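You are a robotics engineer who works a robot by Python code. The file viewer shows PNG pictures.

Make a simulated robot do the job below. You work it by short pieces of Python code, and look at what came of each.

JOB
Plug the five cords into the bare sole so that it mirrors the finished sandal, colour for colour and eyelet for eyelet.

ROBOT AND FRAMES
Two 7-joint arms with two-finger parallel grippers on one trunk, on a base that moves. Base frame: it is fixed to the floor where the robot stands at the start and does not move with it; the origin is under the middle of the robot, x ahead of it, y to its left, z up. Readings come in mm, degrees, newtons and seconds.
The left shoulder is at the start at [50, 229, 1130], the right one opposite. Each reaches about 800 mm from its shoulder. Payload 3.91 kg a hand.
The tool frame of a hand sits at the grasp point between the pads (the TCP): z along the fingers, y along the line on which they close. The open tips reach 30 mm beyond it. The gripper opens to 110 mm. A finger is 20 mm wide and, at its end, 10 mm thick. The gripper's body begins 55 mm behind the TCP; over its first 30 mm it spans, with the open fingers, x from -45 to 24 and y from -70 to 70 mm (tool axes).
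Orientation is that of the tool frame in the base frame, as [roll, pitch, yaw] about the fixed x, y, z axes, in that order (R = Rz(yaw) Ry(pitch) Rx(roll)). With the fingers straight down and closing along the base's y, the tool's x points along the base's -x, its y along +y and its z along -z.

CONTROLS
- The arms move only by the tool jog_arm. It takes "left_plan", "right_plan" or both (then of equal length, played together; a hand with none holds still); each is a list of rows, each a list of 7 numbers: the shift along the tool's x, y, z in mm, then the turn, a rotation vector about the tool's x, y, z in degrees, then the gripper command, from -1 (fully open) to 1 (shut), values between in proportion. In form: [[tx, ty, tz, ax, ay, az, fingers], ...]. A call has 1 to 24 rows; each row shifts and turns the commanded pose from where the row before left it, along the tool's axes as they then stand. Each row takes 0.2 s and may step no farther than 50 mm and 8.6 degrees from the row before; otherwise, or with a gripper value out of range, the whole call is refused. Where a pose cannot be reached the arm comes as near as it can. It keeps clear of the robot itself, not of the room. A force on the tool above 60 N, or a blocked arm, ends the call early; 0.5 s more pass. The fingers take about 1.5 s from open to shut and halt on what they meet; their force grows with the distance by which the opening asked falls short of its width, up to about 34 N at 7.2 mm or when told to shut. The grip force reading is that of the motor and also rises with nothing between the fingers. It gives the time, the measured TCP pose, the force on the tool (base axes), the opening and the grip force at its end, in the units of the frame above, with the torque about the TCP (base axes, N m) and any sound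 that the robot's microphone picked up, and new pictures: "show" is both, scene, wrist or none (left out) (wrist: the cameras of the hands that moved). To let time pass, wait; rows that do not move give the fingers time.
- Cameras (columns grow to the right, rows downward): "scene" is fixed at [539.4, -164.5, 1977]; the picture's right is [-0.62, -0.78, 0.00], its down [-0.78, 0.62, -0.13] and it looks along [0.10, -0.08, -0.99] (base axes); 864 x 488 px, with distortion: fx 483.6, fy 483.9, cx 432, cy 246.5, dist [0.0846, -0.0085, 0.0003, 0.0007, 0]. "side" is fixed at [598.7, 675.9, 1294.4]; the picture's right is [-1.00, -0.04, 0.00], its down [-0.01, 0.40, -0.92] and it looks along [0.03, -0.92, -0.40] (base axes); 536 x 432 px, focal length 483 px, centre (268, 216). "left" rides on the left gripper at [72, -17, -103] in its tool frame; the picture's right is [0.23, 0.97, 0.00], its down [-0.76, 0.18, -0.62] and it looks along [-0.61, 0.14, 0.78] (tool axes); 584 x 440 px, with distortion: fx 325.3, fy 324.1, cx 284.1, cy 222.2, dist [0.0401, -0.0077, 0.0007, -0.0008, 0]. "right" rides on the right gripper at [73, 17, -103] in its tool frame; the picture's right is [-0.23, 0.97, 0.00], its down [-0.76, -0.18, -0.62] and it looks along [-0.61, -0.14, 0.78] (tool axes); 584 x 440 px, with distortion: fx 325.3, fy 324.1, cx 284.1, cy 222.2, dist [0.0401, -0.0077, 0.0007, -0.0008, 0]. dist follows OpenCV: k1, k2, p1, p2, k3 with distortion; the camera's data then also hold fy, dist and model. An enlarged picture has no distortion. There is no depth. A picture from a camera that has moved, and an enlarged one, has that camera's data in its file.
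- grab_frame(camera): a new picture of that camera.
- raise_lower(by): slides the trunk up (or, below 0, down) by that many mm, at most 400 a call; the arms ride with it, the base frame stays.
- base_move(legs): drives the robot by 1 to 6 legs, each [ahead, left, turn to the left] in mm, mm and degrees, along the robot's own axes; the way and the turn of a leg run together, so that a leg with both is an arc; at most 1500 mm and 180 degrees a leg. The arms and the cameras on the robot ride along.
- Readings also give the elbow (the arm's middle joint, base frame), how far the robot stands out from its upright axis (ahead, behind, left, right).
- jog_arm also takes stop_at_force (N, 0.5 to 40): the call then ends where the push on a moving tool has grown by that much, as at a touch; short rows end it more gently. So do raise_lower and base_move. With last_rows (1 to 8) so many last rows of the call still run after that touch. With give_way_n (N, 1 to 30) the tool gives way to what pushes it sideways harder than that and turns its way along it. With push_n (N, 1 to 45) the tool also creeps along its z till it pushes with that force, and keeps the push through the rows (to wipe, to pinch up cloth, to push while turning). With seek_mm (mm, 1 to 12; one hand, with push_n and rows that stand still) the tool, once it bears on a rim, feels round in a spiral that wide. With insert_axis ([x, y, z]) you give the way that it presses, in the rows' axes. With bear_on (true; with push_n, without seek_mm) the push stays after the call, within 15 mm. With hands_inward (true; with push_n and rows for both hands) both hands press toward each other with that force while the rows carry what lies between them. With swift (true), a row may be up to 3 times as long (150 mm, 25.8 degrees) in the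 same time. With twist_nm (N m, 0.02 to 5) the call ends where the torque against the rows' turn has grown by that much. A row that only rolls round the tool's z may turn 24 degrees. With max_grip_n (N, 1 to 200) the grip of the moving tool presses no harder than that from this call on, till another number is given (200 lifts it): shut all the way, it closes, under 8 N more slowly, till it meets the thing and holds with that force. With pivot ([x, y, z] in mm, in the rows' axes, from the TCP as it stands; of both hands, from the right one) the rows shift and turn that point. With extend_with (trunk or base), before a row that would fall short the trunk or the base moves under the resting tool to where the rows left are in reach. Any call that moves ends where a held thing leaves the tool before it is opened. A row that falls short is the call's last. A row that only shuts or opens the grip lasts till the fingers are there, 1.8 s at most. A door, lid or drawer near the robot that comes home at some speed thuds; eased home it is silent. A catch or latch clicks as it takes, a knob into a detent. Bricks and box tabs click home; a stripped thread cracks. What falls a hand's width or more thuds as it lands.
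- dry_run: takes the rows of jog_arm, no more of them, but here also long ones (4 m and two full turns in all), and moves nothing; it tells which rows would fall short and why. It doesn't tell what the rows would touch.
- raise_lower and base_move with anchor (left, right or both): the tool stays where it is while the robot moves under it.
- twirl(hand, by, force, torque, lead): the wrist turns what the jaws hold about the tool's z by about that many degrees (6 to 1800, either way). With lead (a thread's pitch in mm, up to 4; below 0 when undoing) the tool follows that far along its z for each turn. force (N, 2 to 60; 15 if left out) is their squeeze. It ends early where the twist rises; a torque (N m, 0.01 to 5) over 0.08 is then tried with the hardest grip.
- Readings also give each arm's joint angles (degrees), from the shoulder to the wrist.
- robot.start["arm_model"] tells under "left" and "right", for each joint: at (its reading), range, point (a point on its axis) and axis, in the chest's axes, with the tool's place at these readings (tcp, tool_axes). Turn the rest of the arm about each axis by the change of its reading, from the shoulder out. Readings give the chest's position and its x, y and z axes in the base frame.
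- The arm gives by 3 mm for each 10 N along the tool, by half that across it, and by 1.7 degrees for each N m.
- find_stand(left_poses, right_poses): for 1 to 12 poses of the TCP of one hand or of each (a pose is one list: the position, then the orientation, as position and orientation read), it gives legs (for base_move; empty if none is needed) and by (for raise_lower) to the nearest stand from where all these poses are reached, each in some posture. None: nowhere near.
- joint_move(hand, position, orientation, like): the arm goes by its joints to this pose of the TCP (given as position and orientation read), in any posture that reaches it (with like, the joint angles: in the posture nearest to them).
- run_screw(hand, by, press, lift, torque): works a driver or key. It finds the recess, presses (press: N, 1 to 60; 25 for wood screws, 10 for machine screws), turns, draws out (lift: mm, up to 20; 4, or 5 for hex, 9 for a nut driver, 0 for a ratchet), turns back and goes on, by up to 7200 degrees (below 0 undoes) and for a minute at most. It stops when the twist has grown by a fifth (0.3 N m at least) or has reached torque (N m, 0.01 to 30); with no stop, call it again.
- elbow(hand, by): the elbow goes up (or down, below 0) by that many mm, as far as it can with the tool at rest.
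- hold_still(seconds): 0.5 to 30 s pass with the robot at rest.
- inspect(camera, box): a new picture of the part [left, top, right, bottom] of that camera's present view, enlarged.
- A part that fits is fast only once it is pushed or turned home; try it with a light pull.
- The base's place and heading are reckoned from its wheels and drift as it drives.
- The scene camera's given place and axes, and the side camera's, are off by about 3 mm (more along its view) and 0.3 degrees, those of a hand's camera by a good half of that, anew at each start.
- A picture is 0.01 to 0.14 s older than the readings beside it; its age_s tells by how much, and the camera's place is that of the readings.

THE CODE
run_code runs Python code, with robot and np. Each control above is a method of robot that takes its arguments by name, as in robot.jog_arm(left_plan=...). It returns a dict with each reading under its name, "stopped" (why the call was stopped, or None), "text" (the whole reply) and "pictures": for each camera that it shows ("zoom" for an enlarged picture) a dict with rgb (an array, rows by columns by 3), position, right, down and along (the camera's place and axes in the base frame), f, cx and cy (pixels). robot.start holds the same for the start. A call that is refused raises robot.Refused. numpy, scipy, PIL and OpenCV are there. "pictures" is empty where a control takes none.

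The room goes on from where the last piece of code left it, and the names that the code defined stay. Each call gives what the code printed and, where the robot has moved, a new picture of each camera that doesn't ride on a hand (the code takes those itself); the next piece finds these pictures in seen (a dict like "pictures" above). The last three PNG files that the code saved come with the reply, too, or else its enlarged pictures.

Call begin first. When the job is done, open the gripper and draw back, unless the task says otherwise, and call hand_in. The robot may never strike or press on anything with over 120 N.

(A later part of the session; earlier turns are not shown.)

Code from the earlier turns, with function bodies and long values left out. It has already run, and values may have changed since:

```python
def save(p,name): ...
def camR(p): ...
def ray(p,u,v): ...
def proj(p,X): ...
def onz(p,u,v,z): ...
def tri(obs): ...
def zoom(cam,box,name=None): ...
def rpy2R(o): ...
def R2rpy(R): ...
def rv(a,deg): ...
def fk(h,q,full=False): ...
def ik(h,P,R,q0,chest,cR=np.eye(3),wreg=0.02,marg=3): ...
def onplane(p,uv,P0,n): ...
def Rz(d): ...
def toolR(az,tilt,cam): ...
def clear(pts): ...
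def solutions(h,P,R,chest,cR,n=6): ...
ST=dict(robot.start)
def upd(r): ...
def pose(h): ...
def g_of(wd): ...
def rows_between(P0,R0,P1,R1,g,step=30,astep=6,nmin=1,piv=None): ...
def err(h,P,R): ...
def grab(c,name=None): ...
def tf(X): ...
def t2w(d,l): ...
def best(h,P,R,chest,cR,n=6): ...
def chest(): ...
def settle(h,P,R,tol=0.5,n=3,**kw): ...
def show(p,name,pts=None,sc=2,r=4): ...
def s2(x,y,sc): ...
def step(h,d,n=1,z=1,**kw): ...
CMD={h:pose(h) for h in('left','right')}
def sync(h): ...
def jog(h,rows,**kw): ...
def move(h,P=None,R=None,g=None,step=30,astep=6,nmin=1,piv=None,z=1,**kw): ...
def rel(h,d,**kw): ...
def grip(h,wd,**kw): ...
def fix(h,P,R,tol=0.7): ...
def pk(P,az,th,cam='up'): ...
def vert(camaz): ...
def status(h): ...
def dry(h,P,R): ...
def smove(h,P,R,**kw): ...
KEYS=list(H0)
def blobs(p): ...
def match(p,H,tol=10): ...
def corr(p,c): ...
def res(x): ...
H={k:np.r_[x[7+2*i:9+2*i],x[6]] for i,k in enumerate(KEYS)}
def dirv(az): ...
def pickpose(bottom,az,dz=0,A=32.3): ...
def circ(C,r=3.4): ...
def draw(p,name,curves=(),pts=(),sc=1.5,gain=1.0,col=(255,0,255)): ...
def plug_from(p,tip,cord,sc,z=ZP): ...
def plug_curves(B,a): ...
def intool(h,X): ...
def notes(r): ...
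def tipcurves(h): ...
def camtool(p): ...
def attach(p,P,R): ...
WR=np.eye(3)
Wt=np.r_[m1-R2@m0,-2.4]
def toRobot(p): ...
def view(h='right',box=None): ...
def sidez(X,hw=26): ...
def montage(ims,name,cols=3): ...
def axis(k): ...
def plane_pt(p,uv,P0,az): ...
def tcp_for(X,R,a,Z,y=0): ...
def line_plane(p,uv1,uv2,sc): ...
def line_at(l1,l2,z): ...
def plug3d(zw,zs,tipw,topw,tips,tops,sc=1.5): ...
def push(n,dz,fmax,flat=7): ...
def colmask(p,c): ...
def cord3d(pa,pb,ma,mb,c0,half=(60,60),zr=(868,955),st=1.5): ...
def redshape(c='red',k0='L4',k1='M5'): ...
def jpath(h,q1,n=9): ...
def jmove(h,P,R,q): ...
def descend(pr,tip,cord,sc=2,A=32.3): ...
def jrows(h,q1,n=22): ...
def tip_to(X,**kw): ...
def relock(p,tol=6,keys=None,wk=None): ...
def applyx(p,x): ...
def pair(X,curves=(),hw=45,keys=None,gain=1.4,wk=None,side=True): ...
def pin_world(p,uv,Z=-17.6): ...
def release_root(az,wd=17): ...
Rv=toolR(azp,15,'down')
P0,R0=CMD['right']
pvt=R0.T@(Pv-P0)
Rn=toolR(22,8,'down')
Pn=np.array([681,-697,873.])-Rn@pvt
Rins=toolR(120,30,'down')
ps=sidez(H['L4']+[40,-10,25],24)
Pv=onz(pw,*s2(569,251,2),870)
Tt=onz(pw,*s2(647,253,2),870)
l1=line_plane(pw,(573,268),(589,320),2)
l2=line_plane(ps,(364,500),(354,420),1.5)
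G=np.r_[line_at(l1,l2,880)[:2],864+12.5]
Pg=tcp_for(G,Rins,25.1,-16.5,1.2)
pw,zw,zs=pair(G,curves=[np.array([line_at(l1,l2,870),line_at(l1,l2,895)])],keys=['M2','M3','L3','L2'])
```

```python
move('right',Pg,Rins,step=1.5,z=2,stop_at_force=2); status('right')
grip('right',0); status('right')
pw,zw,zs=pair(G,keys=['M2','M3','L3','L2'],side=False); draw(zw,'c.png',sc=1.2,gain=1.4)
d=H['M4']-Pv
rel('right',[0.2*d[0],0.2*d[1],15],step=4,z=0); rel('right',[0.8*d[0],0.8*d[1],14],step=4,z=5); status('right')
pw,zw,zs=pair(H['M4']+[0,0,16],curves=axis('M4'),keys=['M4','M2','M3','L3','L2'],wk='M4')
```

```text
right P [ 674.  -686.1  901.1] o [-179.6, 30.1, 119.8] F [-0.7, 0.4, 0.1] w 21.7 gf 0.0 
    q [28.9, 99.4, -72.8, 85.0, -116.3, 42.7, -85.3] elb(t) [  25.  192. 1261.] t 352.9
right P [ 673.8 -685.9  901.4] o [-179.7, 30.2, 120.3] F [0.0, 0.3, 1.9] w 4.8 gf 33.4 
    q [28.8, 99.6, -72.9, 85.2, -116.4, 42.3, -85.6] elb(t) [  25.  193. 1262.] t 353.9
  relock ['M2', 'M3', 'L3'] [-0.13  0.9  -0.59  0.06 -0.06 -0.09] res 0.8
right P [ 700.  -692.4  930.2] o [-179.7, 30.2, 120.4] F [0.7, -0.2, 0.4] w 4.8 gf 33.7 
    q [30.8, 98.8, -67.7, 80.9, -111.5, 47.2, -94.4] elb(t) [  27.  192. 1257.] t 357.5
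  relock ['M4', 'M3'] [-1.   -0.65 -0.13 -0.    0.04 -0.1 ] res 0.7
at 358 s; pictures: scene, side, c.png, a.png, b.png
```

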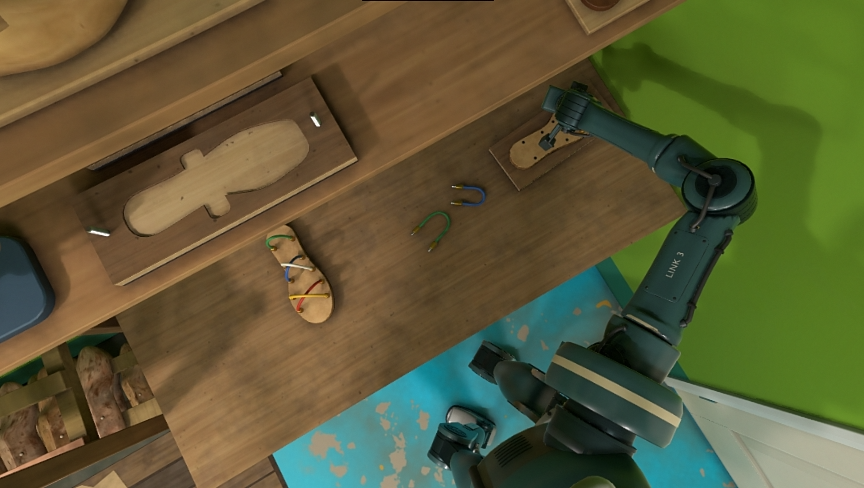

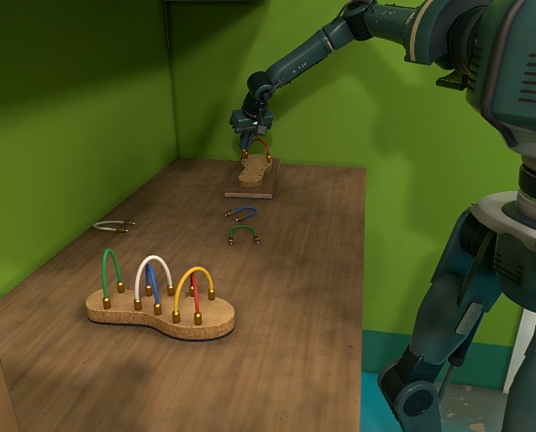

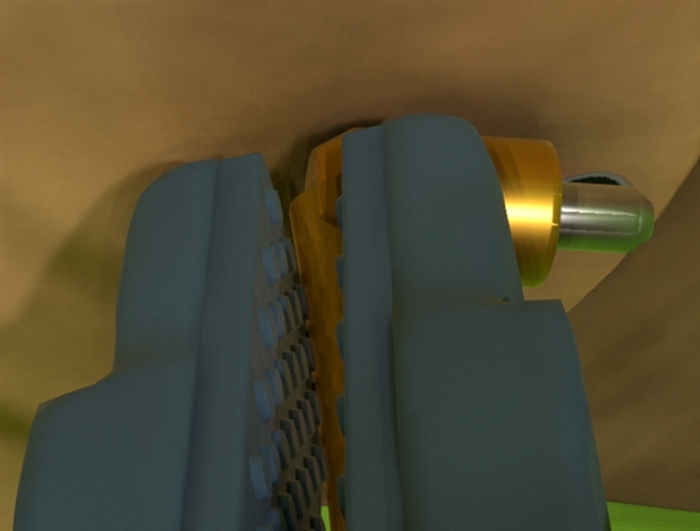

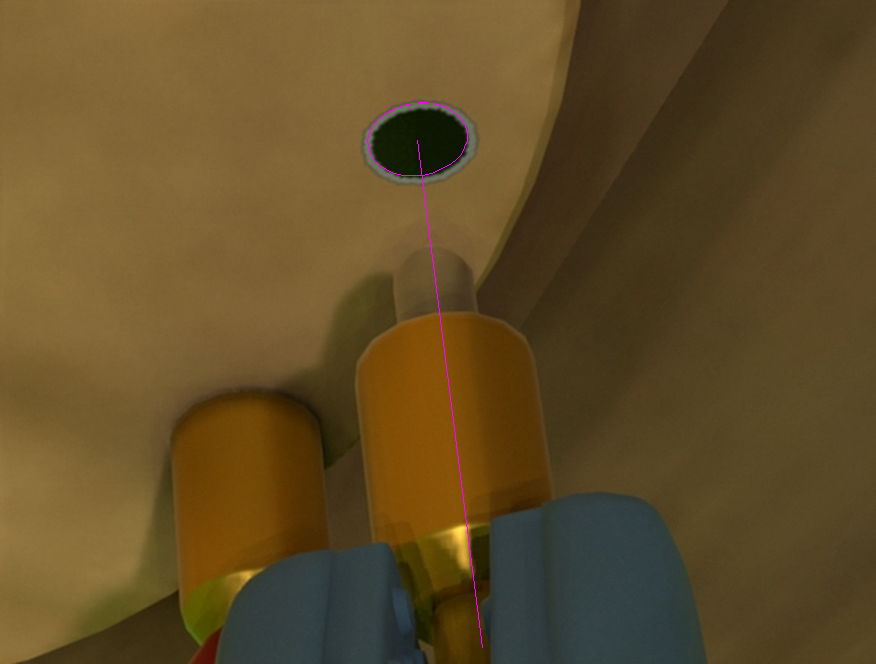

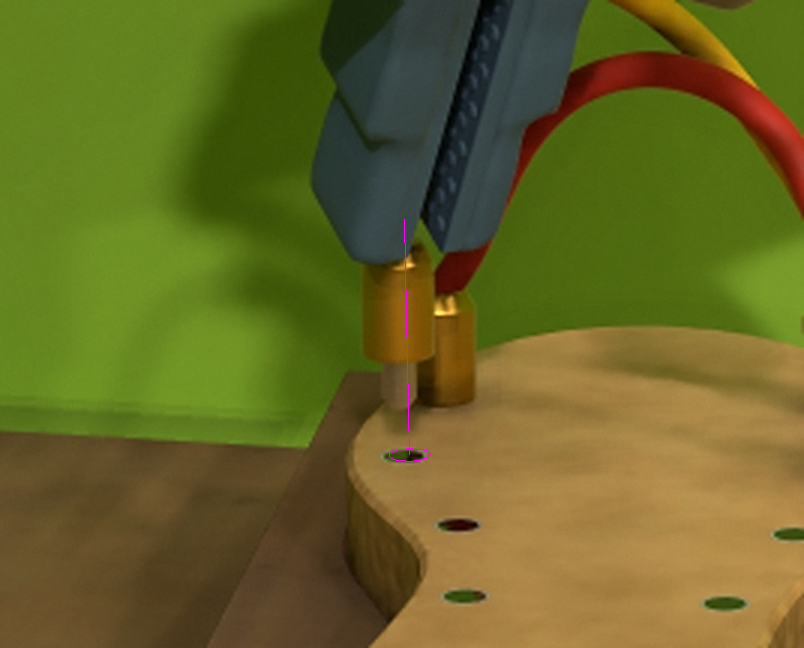

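```python
rel('right',[-1.0,2.0,-5],step=2,z=4)
pw,zw,zs=pair(H['M4']+[0,0,14],curves=axis('M4'),keys=['M4','M2','M3','L3','L2'],wk='M4')
```

```text
relock ['M4', 'M3'] [ 0.81 -1.76 -0.18  0.01 -0.   -0.03] res 1.3
at 359 s; pictures: scene, side, a.png, b.png
```

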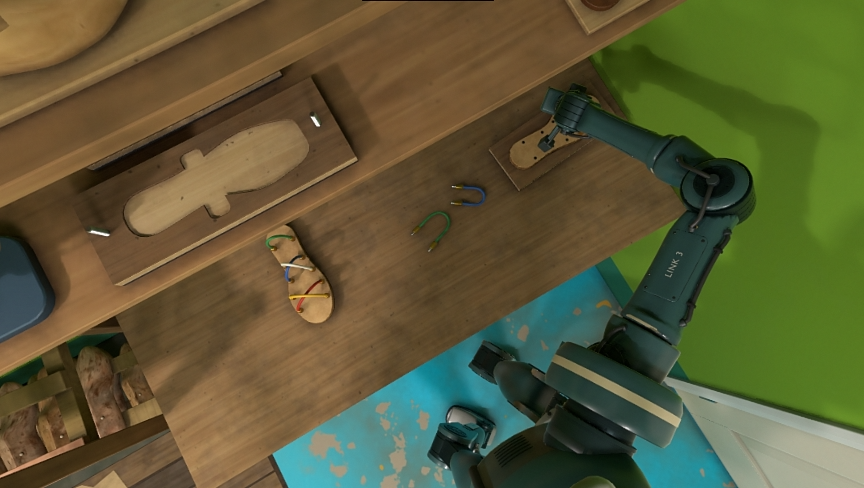

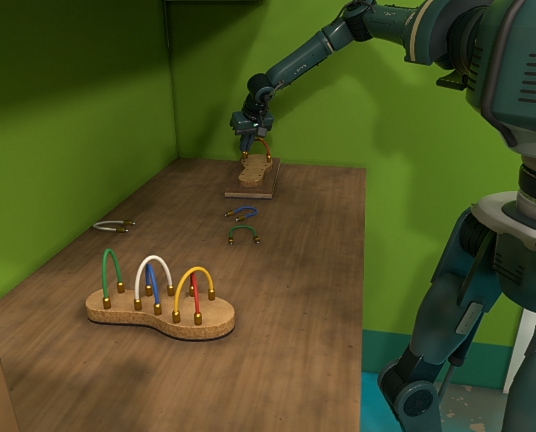

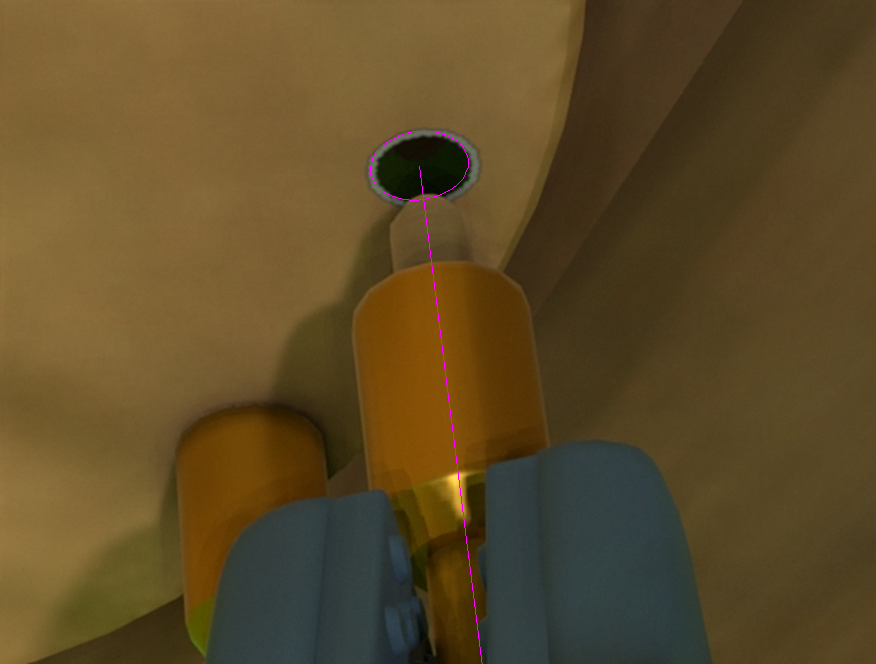

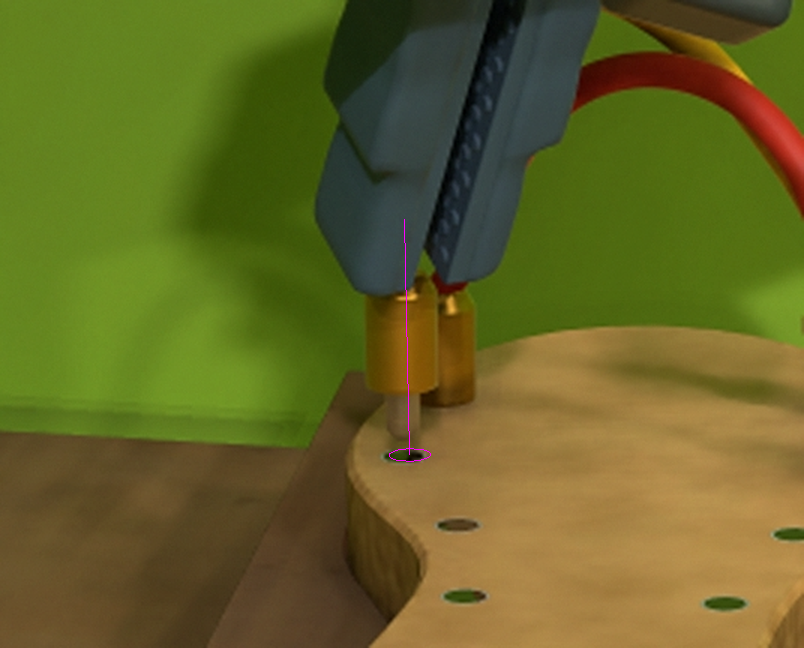

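```python
rel('right',[-0.2,0.5,0],z=1)
snap=push(7,2,4.5,flat=4)
pw,zw,zs=pair(H['M4']+[0,0,14],curves=axis('M4'),keys=['M2','M3','L3','L2'])
```

```text
0 cmd z 923.6 [699.2, -689.7, 923.4] [0.7, -1.0, -1.1] w 4.8
1 cmd z 921.6 [699.7, -689.5, 922.1] [-1.1, 0.2, 0.5] w 4.8
2 cmd z 919.6 [699.8, -689.9, 920.0] [-0.3, 0.5, 3.5] w 4.8
3 cmd z 917.6 [699.3, -691.0, 918.1] [0.1, 0.0, 3.5] w 4.8
4 cmd z 915.6 [699.0, -689.8, 917.4] [-0.2, 0.4, 4.3] w 4.8
5 cmd z 913.6 [700.1, -690.7, 916.3] [-0.2, 0.5, 5.4] w 4.8
  relock ['M3', 'L3'] [-0.57 -0.5  -0.82 -0.   -0.05 -0.12] res 0.9
at 365 s; pictures: scene, side, a.png, b.png
```

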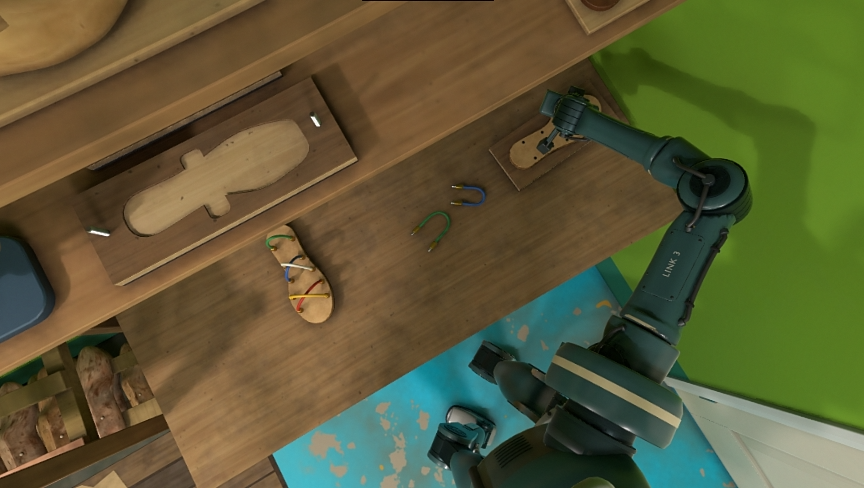

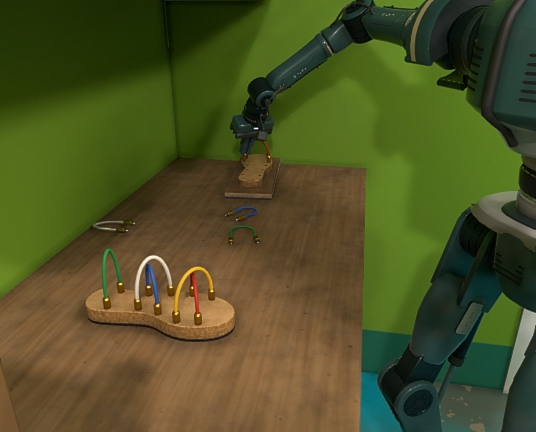

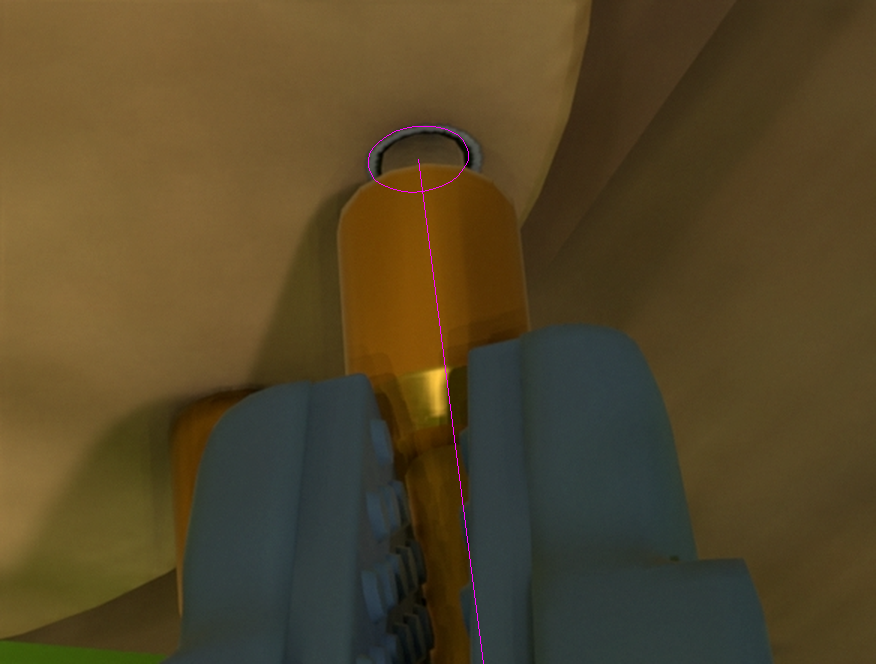

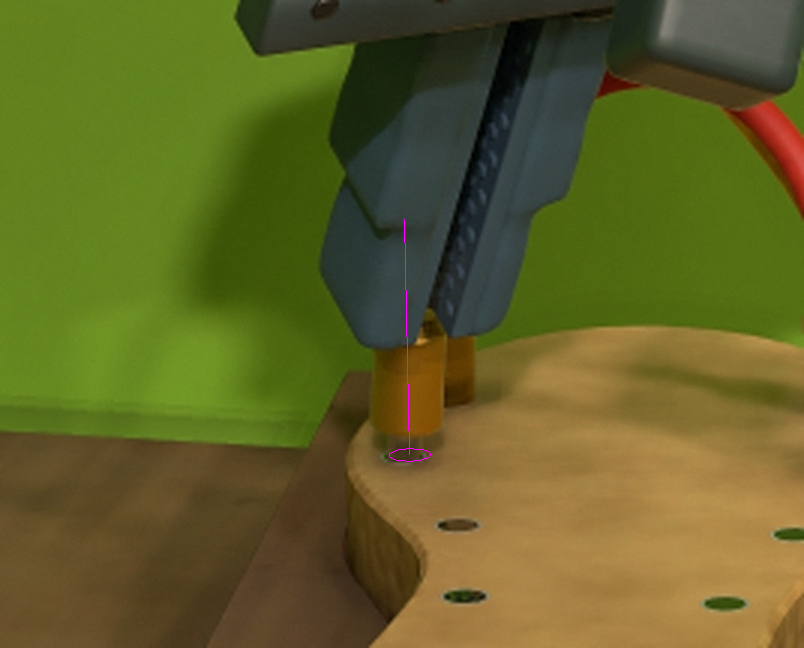

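```python
rel('right',1.1*dirv(25),z=1)
snap=push(9,1.5,18,flat=5)
if snap: push(2,1.5,14)
pw,zw,zs=pair(H['M4']+[0,0,14],curves=axis('M4'),keys=['M2','M3','L3','L2'])
```

```text
0 cmd z 912.1 [700.5, -689.1, 916.6] [0.2, 1.1, 8.0] w 4.8
1 cmd z 910.6 [700.5, -689.0, 916.1] [-0.5, 1.9, 9.3] w 4.8
2 cmd z 909.1 [700.2, -689.5, 914.6] [-0.7, 0.9, 11.3] w 4.8
3 cmd z 907.6 [700.8, -687.7, 915.1] [-0.5, 0.4, 12.2] w 4.8
4 cmd z 906.1 [701.0, -689.0, 913.7] [-1.5, 1.6, 13.5] w 4.8
  >> heard: snap
5 cmd z 904.6 [701.3, -689.8, 910.9] [-0.4, 0.1, 9.8] w 4.6
0 cmd z 903.1 [700.8, -689.8, 910.7] [0.0, -0.3, 11.1] w 4.6
1 cmd z 901.6 [699.9, -689.4, 909.0] [-0.9, 0.4, 14.5] w 4.9
  relock ['L3'] [-1.22 -0.56  0.68 -0.03  0.04 -0.03] res 0.2
at 373 s; pictures: scene, side, a.png, b.png
```

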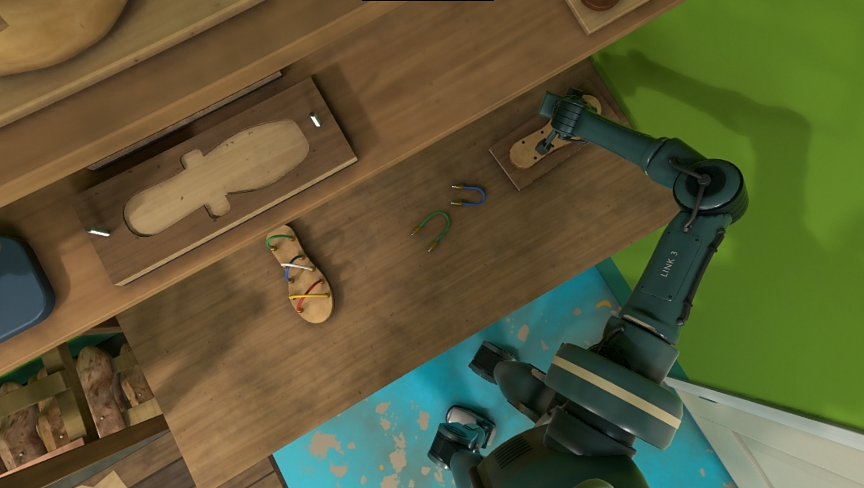

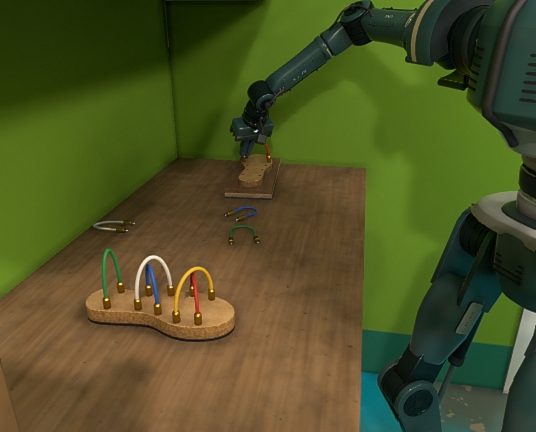

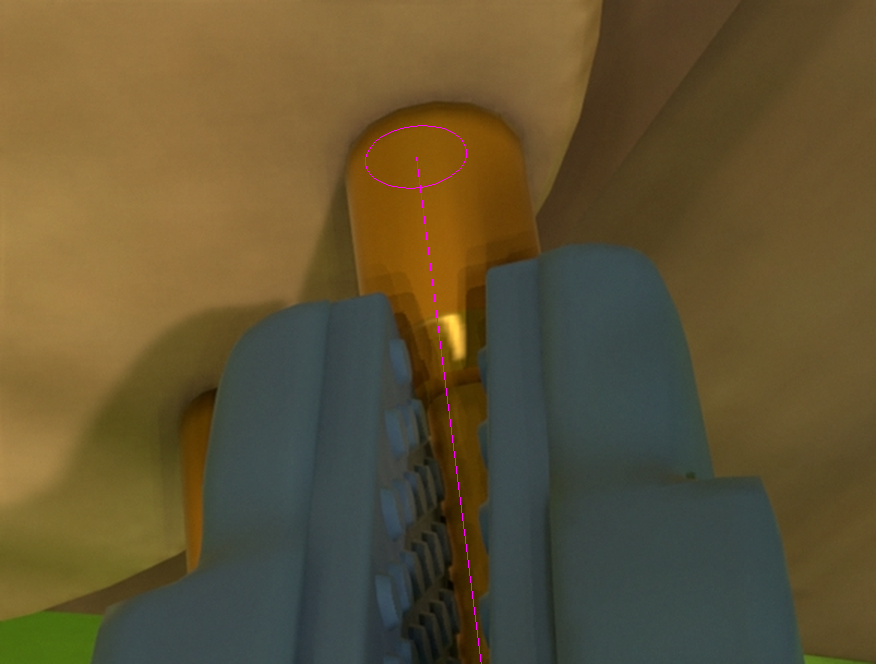

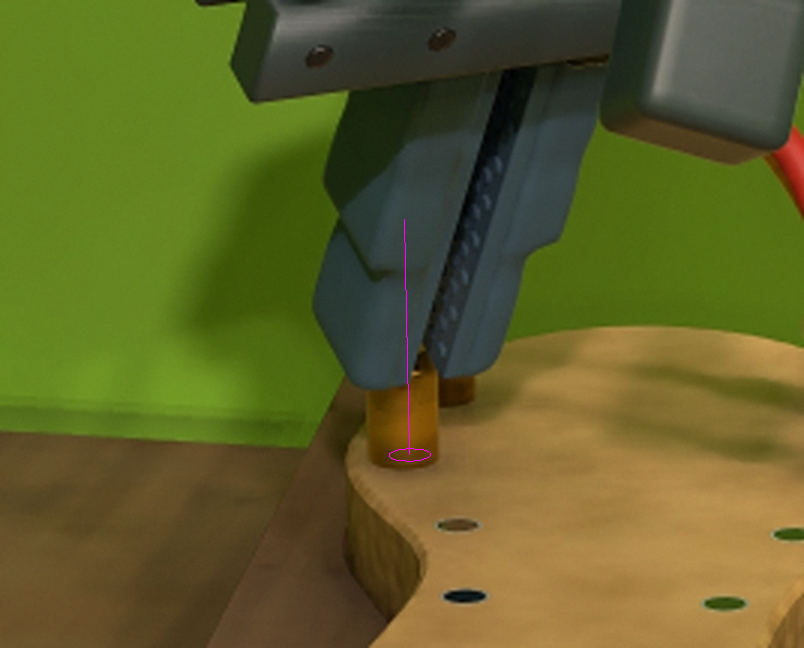

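```python
def release_tail(az):
    z=ST['right_position'][2]
    move('right',[*CMD['right'][0][:2],z+1.5],step=2,z=1)
    rel('right',[0,0,3],step=1.5,z=3); print('pull',ST['right_position'],ST['right_force'])
    rel('right',[0,0,-1.5],step=1.5,z=0)
    grip('right',16)
    rel('right',22*dirv(az)+[0,0,4],step=5,z=0); rel('right',25*dirv(az)+[0,0,45],step=10,z=2); status('right')
release_tail(120)
smove('right',[680,-610,960],toolR(110,5,'down'),g=-1,step=15,z=3)
V2=[view()]; draw(V2[0],'a.png',[circ(H[k]) for k in KEYS],sc=2,gain=1.3)
smove('right',[680,-400,990],toolR(250,15,'up'),g=g_of(30)); status('right')
ps=view('side',[225,125,290,190]); draw(ps,'b.png',[circ(H[k]) for k in KEYS],sc=1.5,gain=1.3)
```

```text
pull [699.9, -688.2, 914.2] [-1.4, -1.2, -1.3]
right P [ 675.8 -649.3  961.1] o [179.9, 30.2, 119.8] F [0.2, -0.4, -0.1] w 15.6 gf 0.1 
    q [31.9, 106.4, -66.5, 96.5, -114.9, 52.5, -84.9] elb(t) [   5.  186. 1290.] t 379.2
right P [ 681.8 -399.8  987.7] o [179.9, -14.9, 69.7] F [-0.1, 0.1, 0.1] w 30.6 gf 0.0 
    q [38.6, 94.7, -51.6, 105.4, -80.6, 64.4, -37.8] elb(t) [  40.  199. 1242.] t 383.1
at 383 s; pictures: scene, side, a.png, b.png
```

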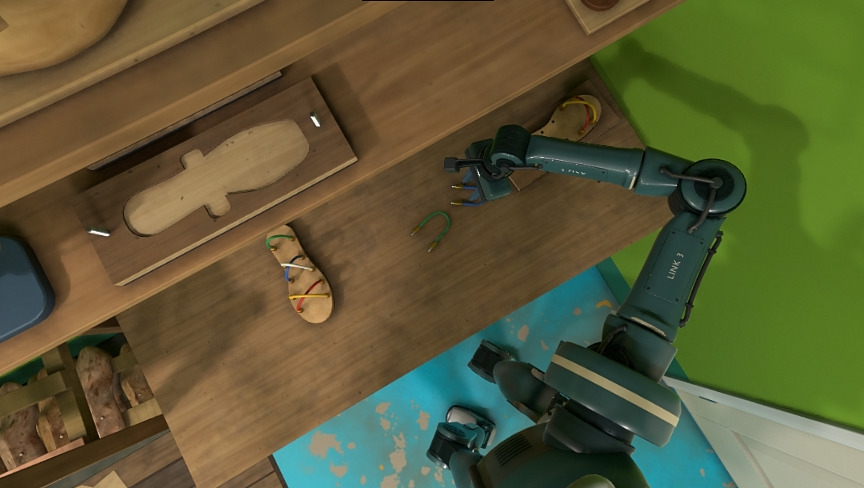

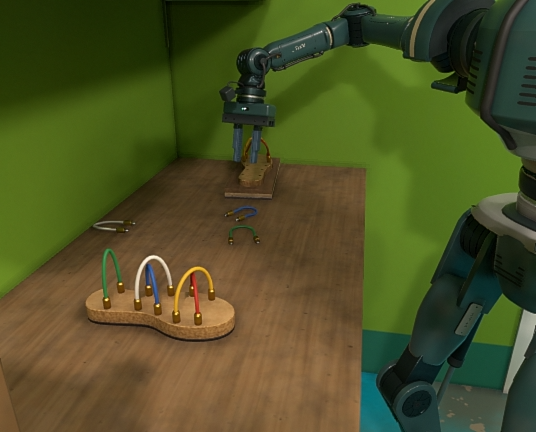

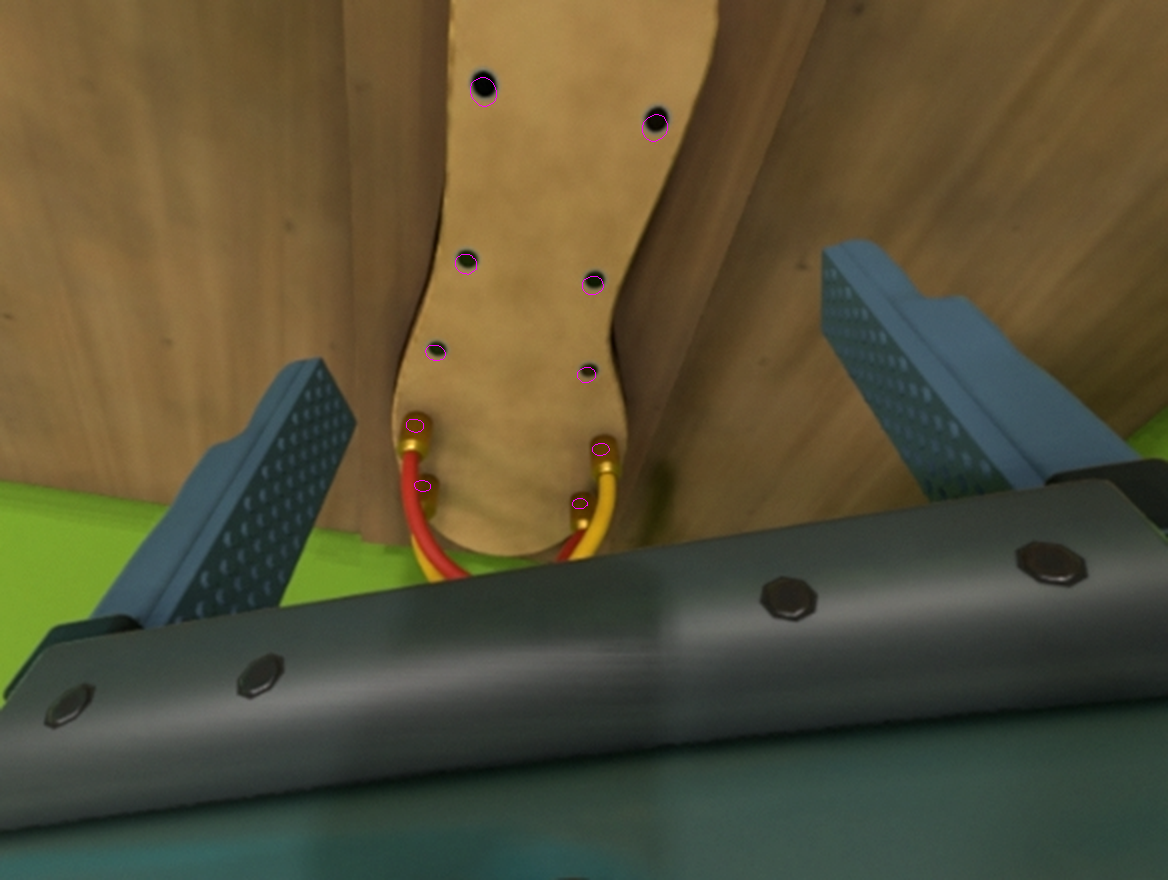

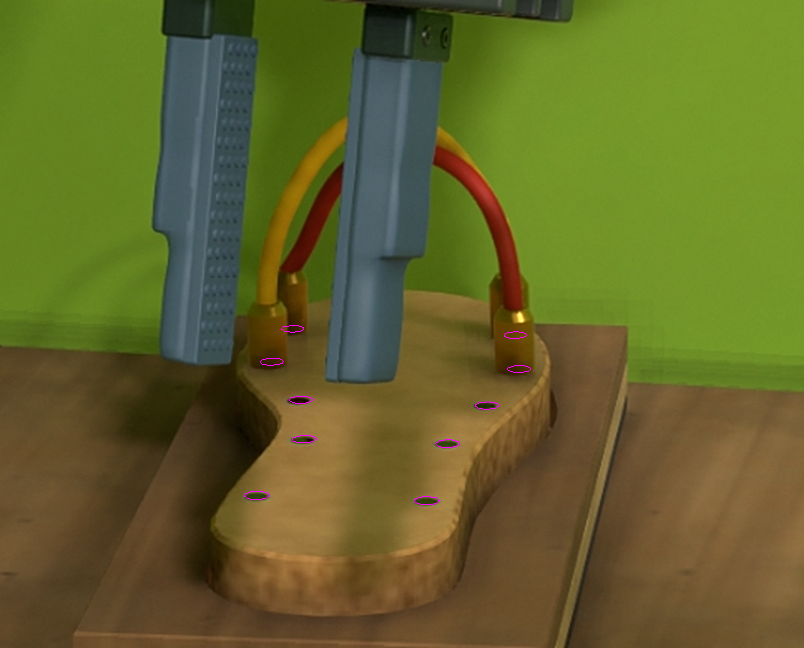

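```python
Bl=WR@np.array([699,-373.3,828])+Wt; print(Bl)
P,R=pickpose(Bl+10*dirv(48),48,32)
smove('right',P+[0,0,40],toolR(235,45,'up'),step=15,astep=5); status('right')
smove('right',P,R,step=10,astep=4,z=2); status('right')
pr=view(); show(pr,'a.png')
```

```text
[ 693.46 -377.4   825.6 ]
right P [ 679.2 -392.2  915.5] o [179.9, -45.0, 54.9] F [-0.5, -0.3, 0.1] w 30.6 gf 0.1 
    q [43.9, 97.8, -84.2, 103.9, -27.7, 18.2, -82.9] elb(t) [  24.  189. 1244.] t 385.1
right P [ 678.4 -393.   874.5] o [-179.7, -60.2, 47.5] F [-0.4, -0.7, 0.2] w 30.6 gf 0.1 
    q [69.3, 91.8, -123.7, 98.2, 52.2, 25.8, -161.4] elb(t) [  37.  196. 1215.] t 386.5
at 387 s; pictures: scene, side, a.png
```

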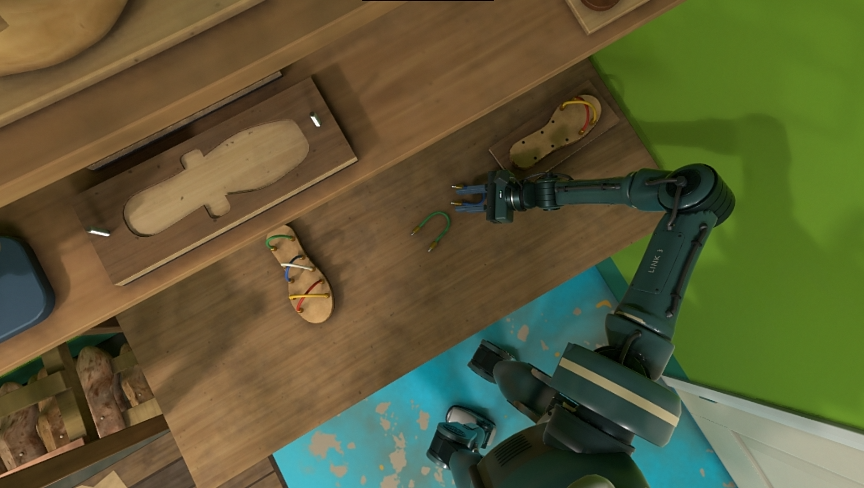

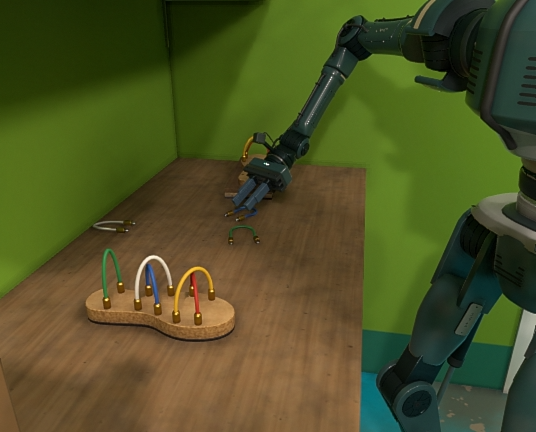

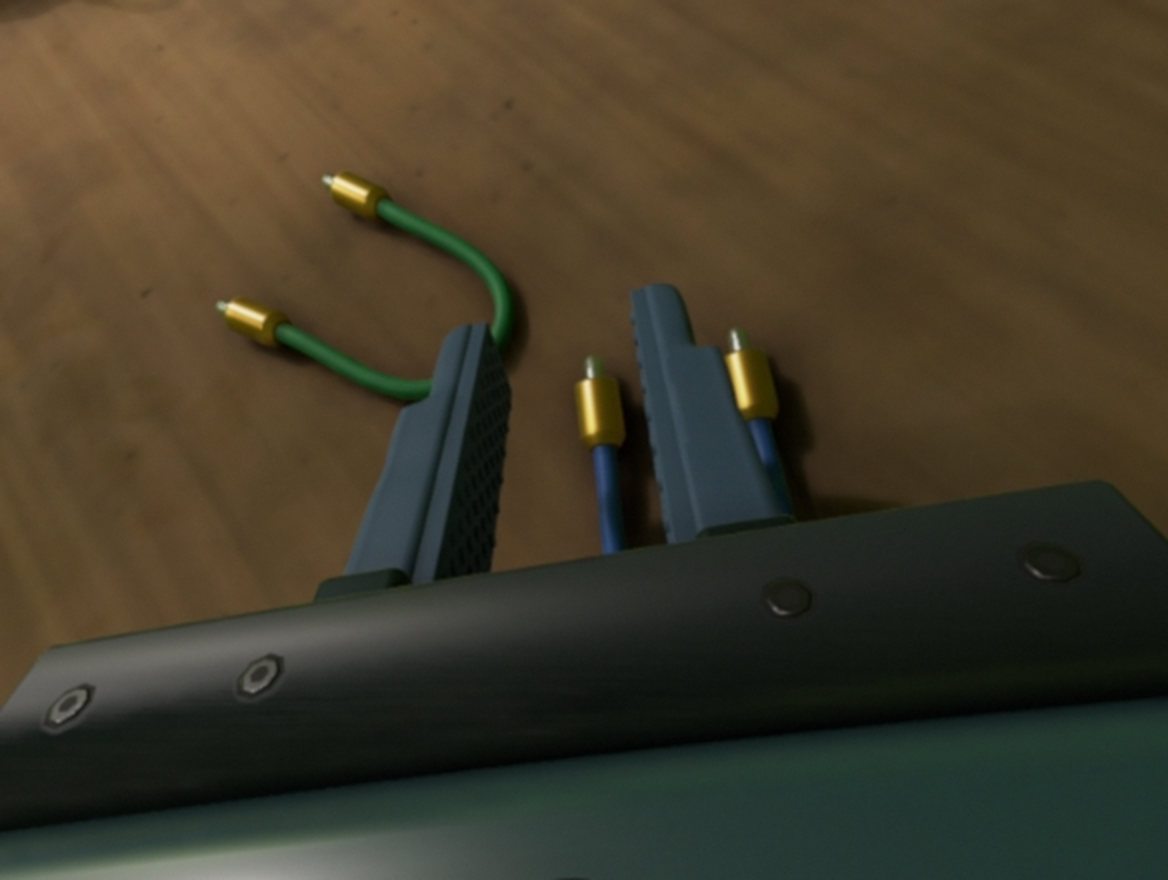

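```python
B,az,pz=descend(pr,(590,354),(604,446))
```

```text
[ 701.33 -372.59  825.8 ] 48.23065478363362
  >> stopped in row 7 (right hand): touch
right P [ 679.8 -396.7  844.4] o [-179.8, -60.1, 48.0] F [-0.1, 0.9, 0.0] w 30.6 gf 0.1 
    q [65.2, 86.0, -125.5, 91.9, 58.3, 31.8, -165.8] elb(t) [  59.  216. 1201.] t 389.9
at 390 s; pictures: scene, side, a.png
```

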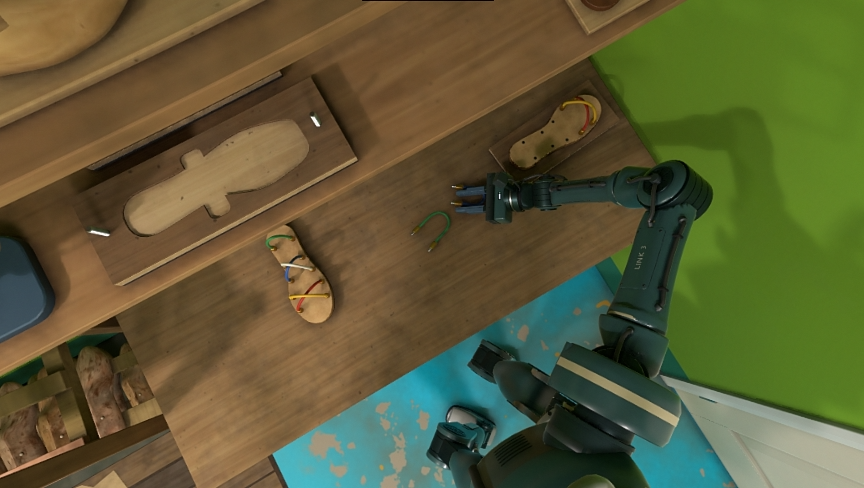

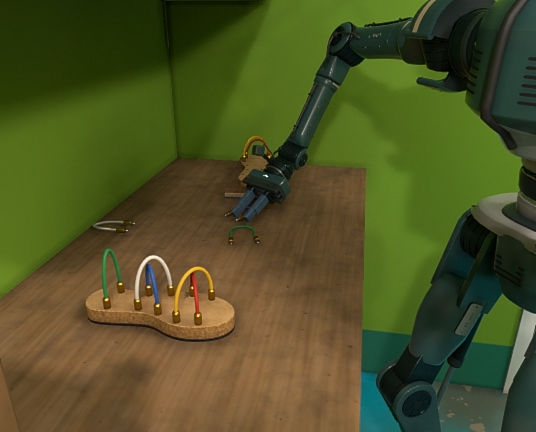

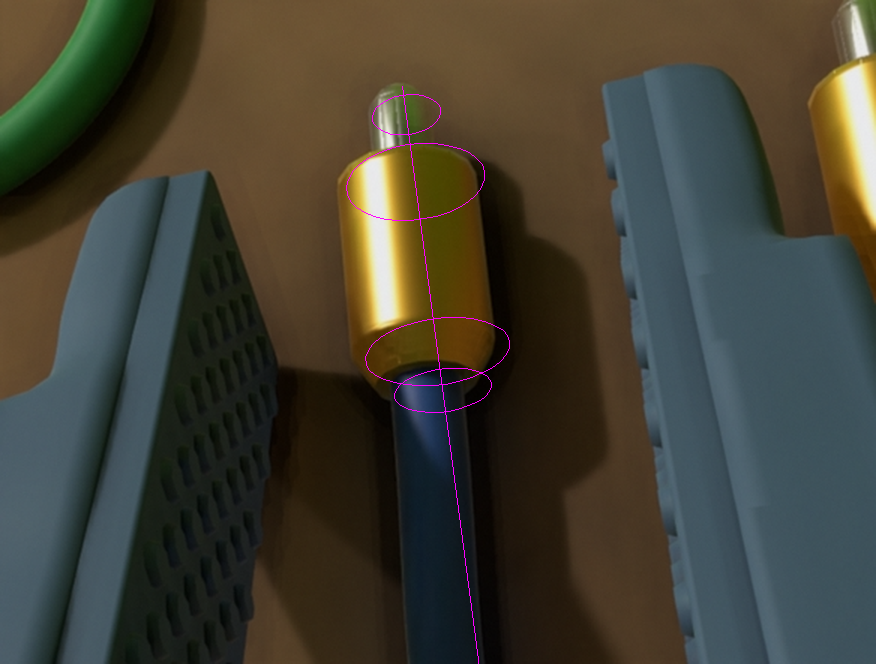

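```python
rel('right',[0,0,0.3],z=1); grip('right',0); status('right')
rel('right',[0,0,35],step=8,z=1)
pz=view('right',[220,130,350,250]); draw(pz,'c.png',sc=1.2)
smove('right',CMD['right'][0]+[0,0,50],toolR(235,45,'up'),step=12,astep=4,z=0); status('right')
smove('right',[680,-440,1020],toolR(250,5,'up'),step=20,astep=6,z=0); status('right')
Rins=toolR(52,30,'down')
smove('right',[680,-625,1000],Rins,step=20,astep=5,z=5); status('right')
pw=relock(view(),keys=['M1','L1','L2','M2','M3','L3']); draw(pw,'a.png',sc=2,gain=1.4)
ps=view('side',[215,105,305,195]); draw(ps,'b.png',sc=2,gain=1.3)
```

```text
right P [ 679.9 -396.6  844.4] o [-179.7, -60.1, 48.0] F [0.1, 0.7, 0.4] w 10.5 gf 34.1 
    q [65.2, 86.0, -125.5, 91.9, 58.3, 31.8, -165.7] elb(t) [  61.  216. 1199.] t 391.4
right P [ 679.4 -394.   928.7] o [-179.9, -44.9, 54.7] F [0.1, -0.5, -0.2] w 10.5 gf 33.6 
    q [41.6, 99.7, -80.5, 104.9, -29.0, 19.4, -80.6] elb(t) [  21.  186. 1252.] t 395.3
right P [ 680.3 -439.8 1019.2] o [179.8, -4.9, 69.8] F [0.8, 0.1, -1.2] w 10.5 gf 34.3 
    q [26.3, 96.6, -34.7, 102.8, -83.0, 76.9, -38.2] elb(t) [  38.  198. 1256.] t 398.0
right P [ 677.6 -624.   999.6] o [-179.8, 30.3, 52.1] F [0.0, -0.3, -0.2] w 10.5 gf 34.5 
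    q [26.5, 83.7, -30.6, 74.0, -114.9, 107.1, -44.1] elb(t) [  63.  217. 1195.] t 401.5
  relock ['L2', 'L3'] [ 0.01 -0.38  0.17 -0.04  0.01 -0.01] res 0.5
at 402 s; pictures: scene, side, c.png, a.png, b.png
```

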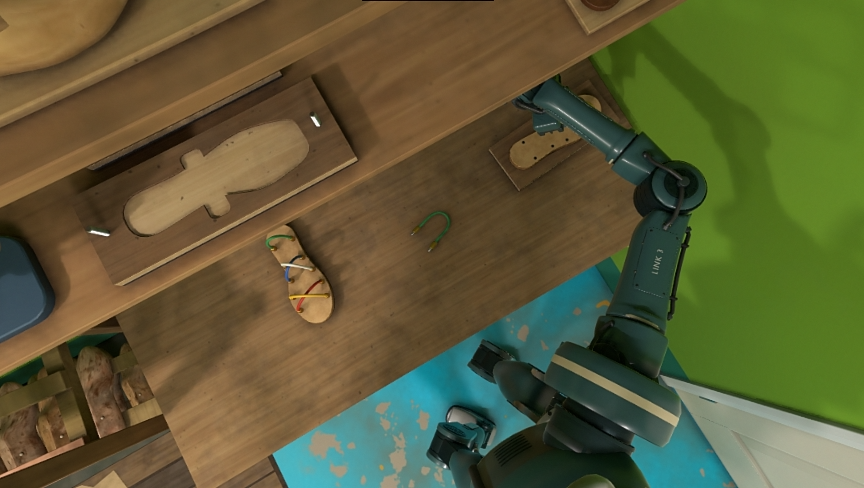

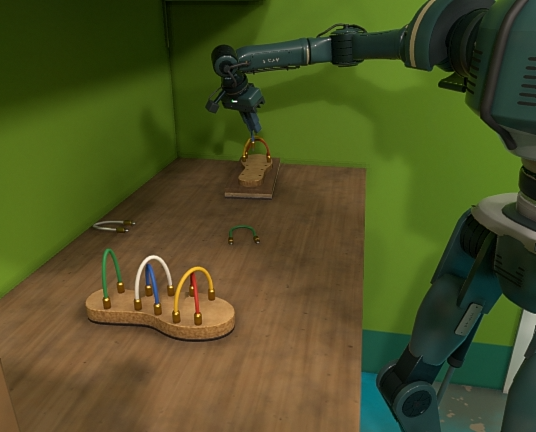

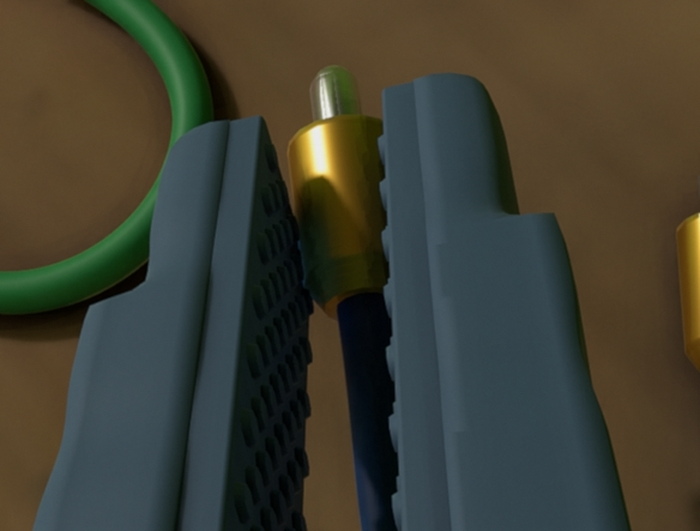

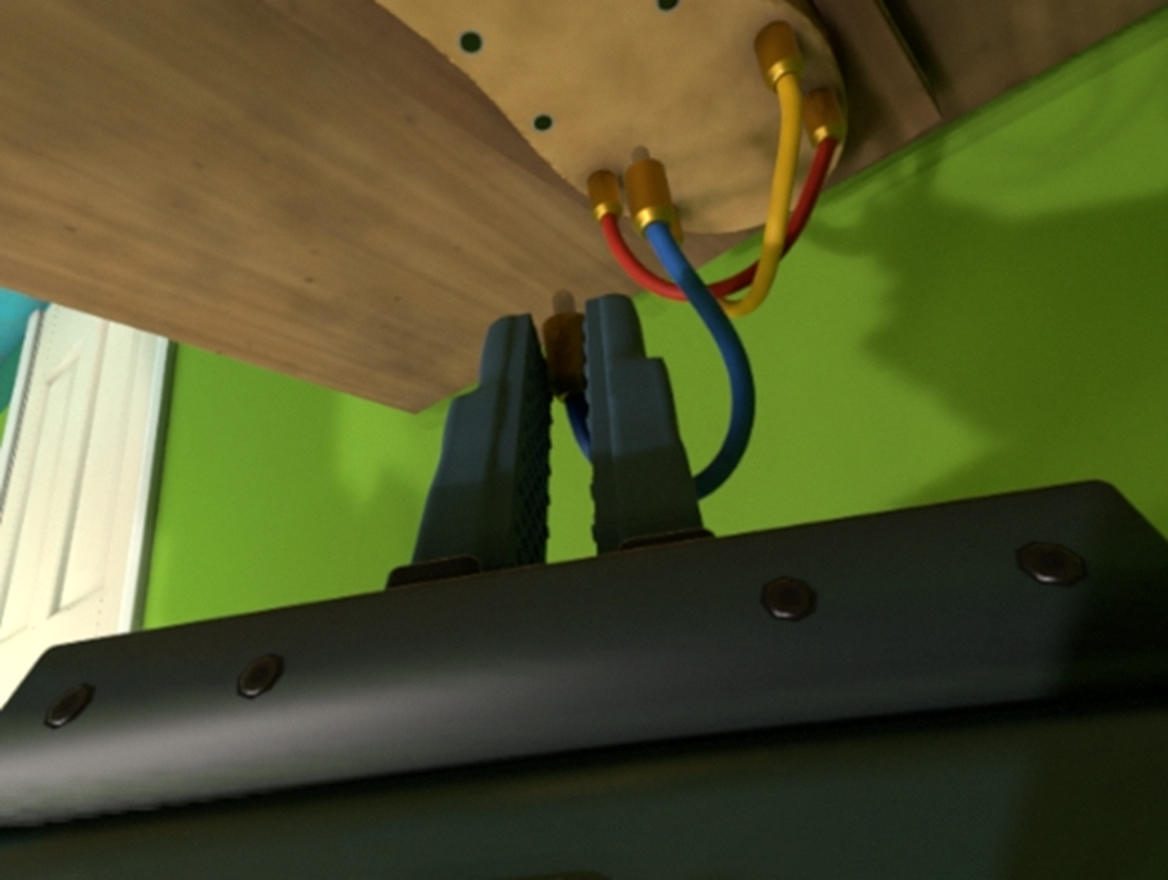

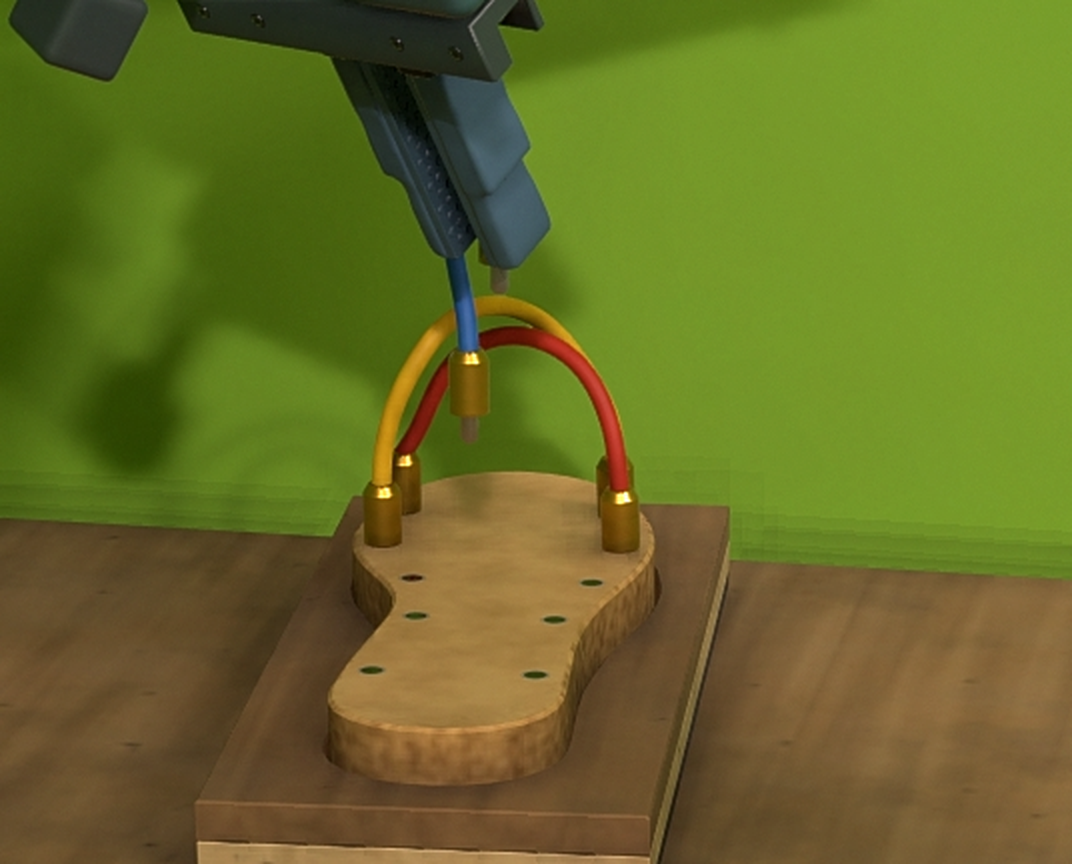

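```python
Tt,e=tri([(pw,*s2(640,154,2)),(ps,*s2(470,434,2))]); print('tail tip',Tt,e)
Rt,e=tri([(pw,*s2(564,298,2)),(ps,*s2(499,287,2))]); print('root tip',Rt,e, CMD['right'][1].T@(Rt-CMD['right'][0]))
off=Tt-Rt; print(off)
touch=np.array([699,-682,866.5]); Rt0=touch-off; print(Rt0)
TIP=np.array([4.3,1.4,42.3])
tip_to(Rt0+[0,0,15],step=8,z=1); tip_to(Rt0,step=4,z=1)
ims=[draw(sidez(H['L2']+[25,-20,35],32),None,sc=1,gain=1.3)]
tip_to(Rt0+[-5,18,-14],step=4,z=0); tip_to(Rt0+[-12,26,-32],step=4,z=2)
ims.append(draw(sidez(H['L2']+[25,-20,35],32),None,sc=1,gain=1.3))
tip_to(H['L2']+[0,0,9],step=3,z=2); status('right')
ims.append(draw(sidez(H['L2']+[25,-20,35],32),None,sc=1,gain=1.3)); montage(ims,'c.png')
pw,zw,zs=pair(H['L2']+[0,0,10],curves=axis('L2'),keys=['M1','L1','L2','M2','M3','L3'],wk='L2')
```

```text
tail tip [ 680.12 -664.67  909.93] [0.09, 0.09]
root tip [ 669.58 -637.69  961.45] [0.15, 0.15] [ 5.06 -0.4  41.59]
[ 10.53 -26.99 -51.52]
[ 688.47 -655.01  918.02]
right P [ 663.7 -614.2  911.6] o [-179.8, 30.3, 52.1] F [-1.2, -0.8, -0.8] w 10.5 gf 34.2 
    q [17.2, 80.0, -33.4, 73.8, -114.0, 96.0, -38.1] elb(t) [  62.  219. 1170.] t 410.9
  relock ['L1', 'L2', 'M2', 'M3'] [-0.86 -0.45 -0.52 -0.09 -0.03 -0.15] res 0.8
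at 412 s; pictures: scene, side, c.png, a.png, b.png
```

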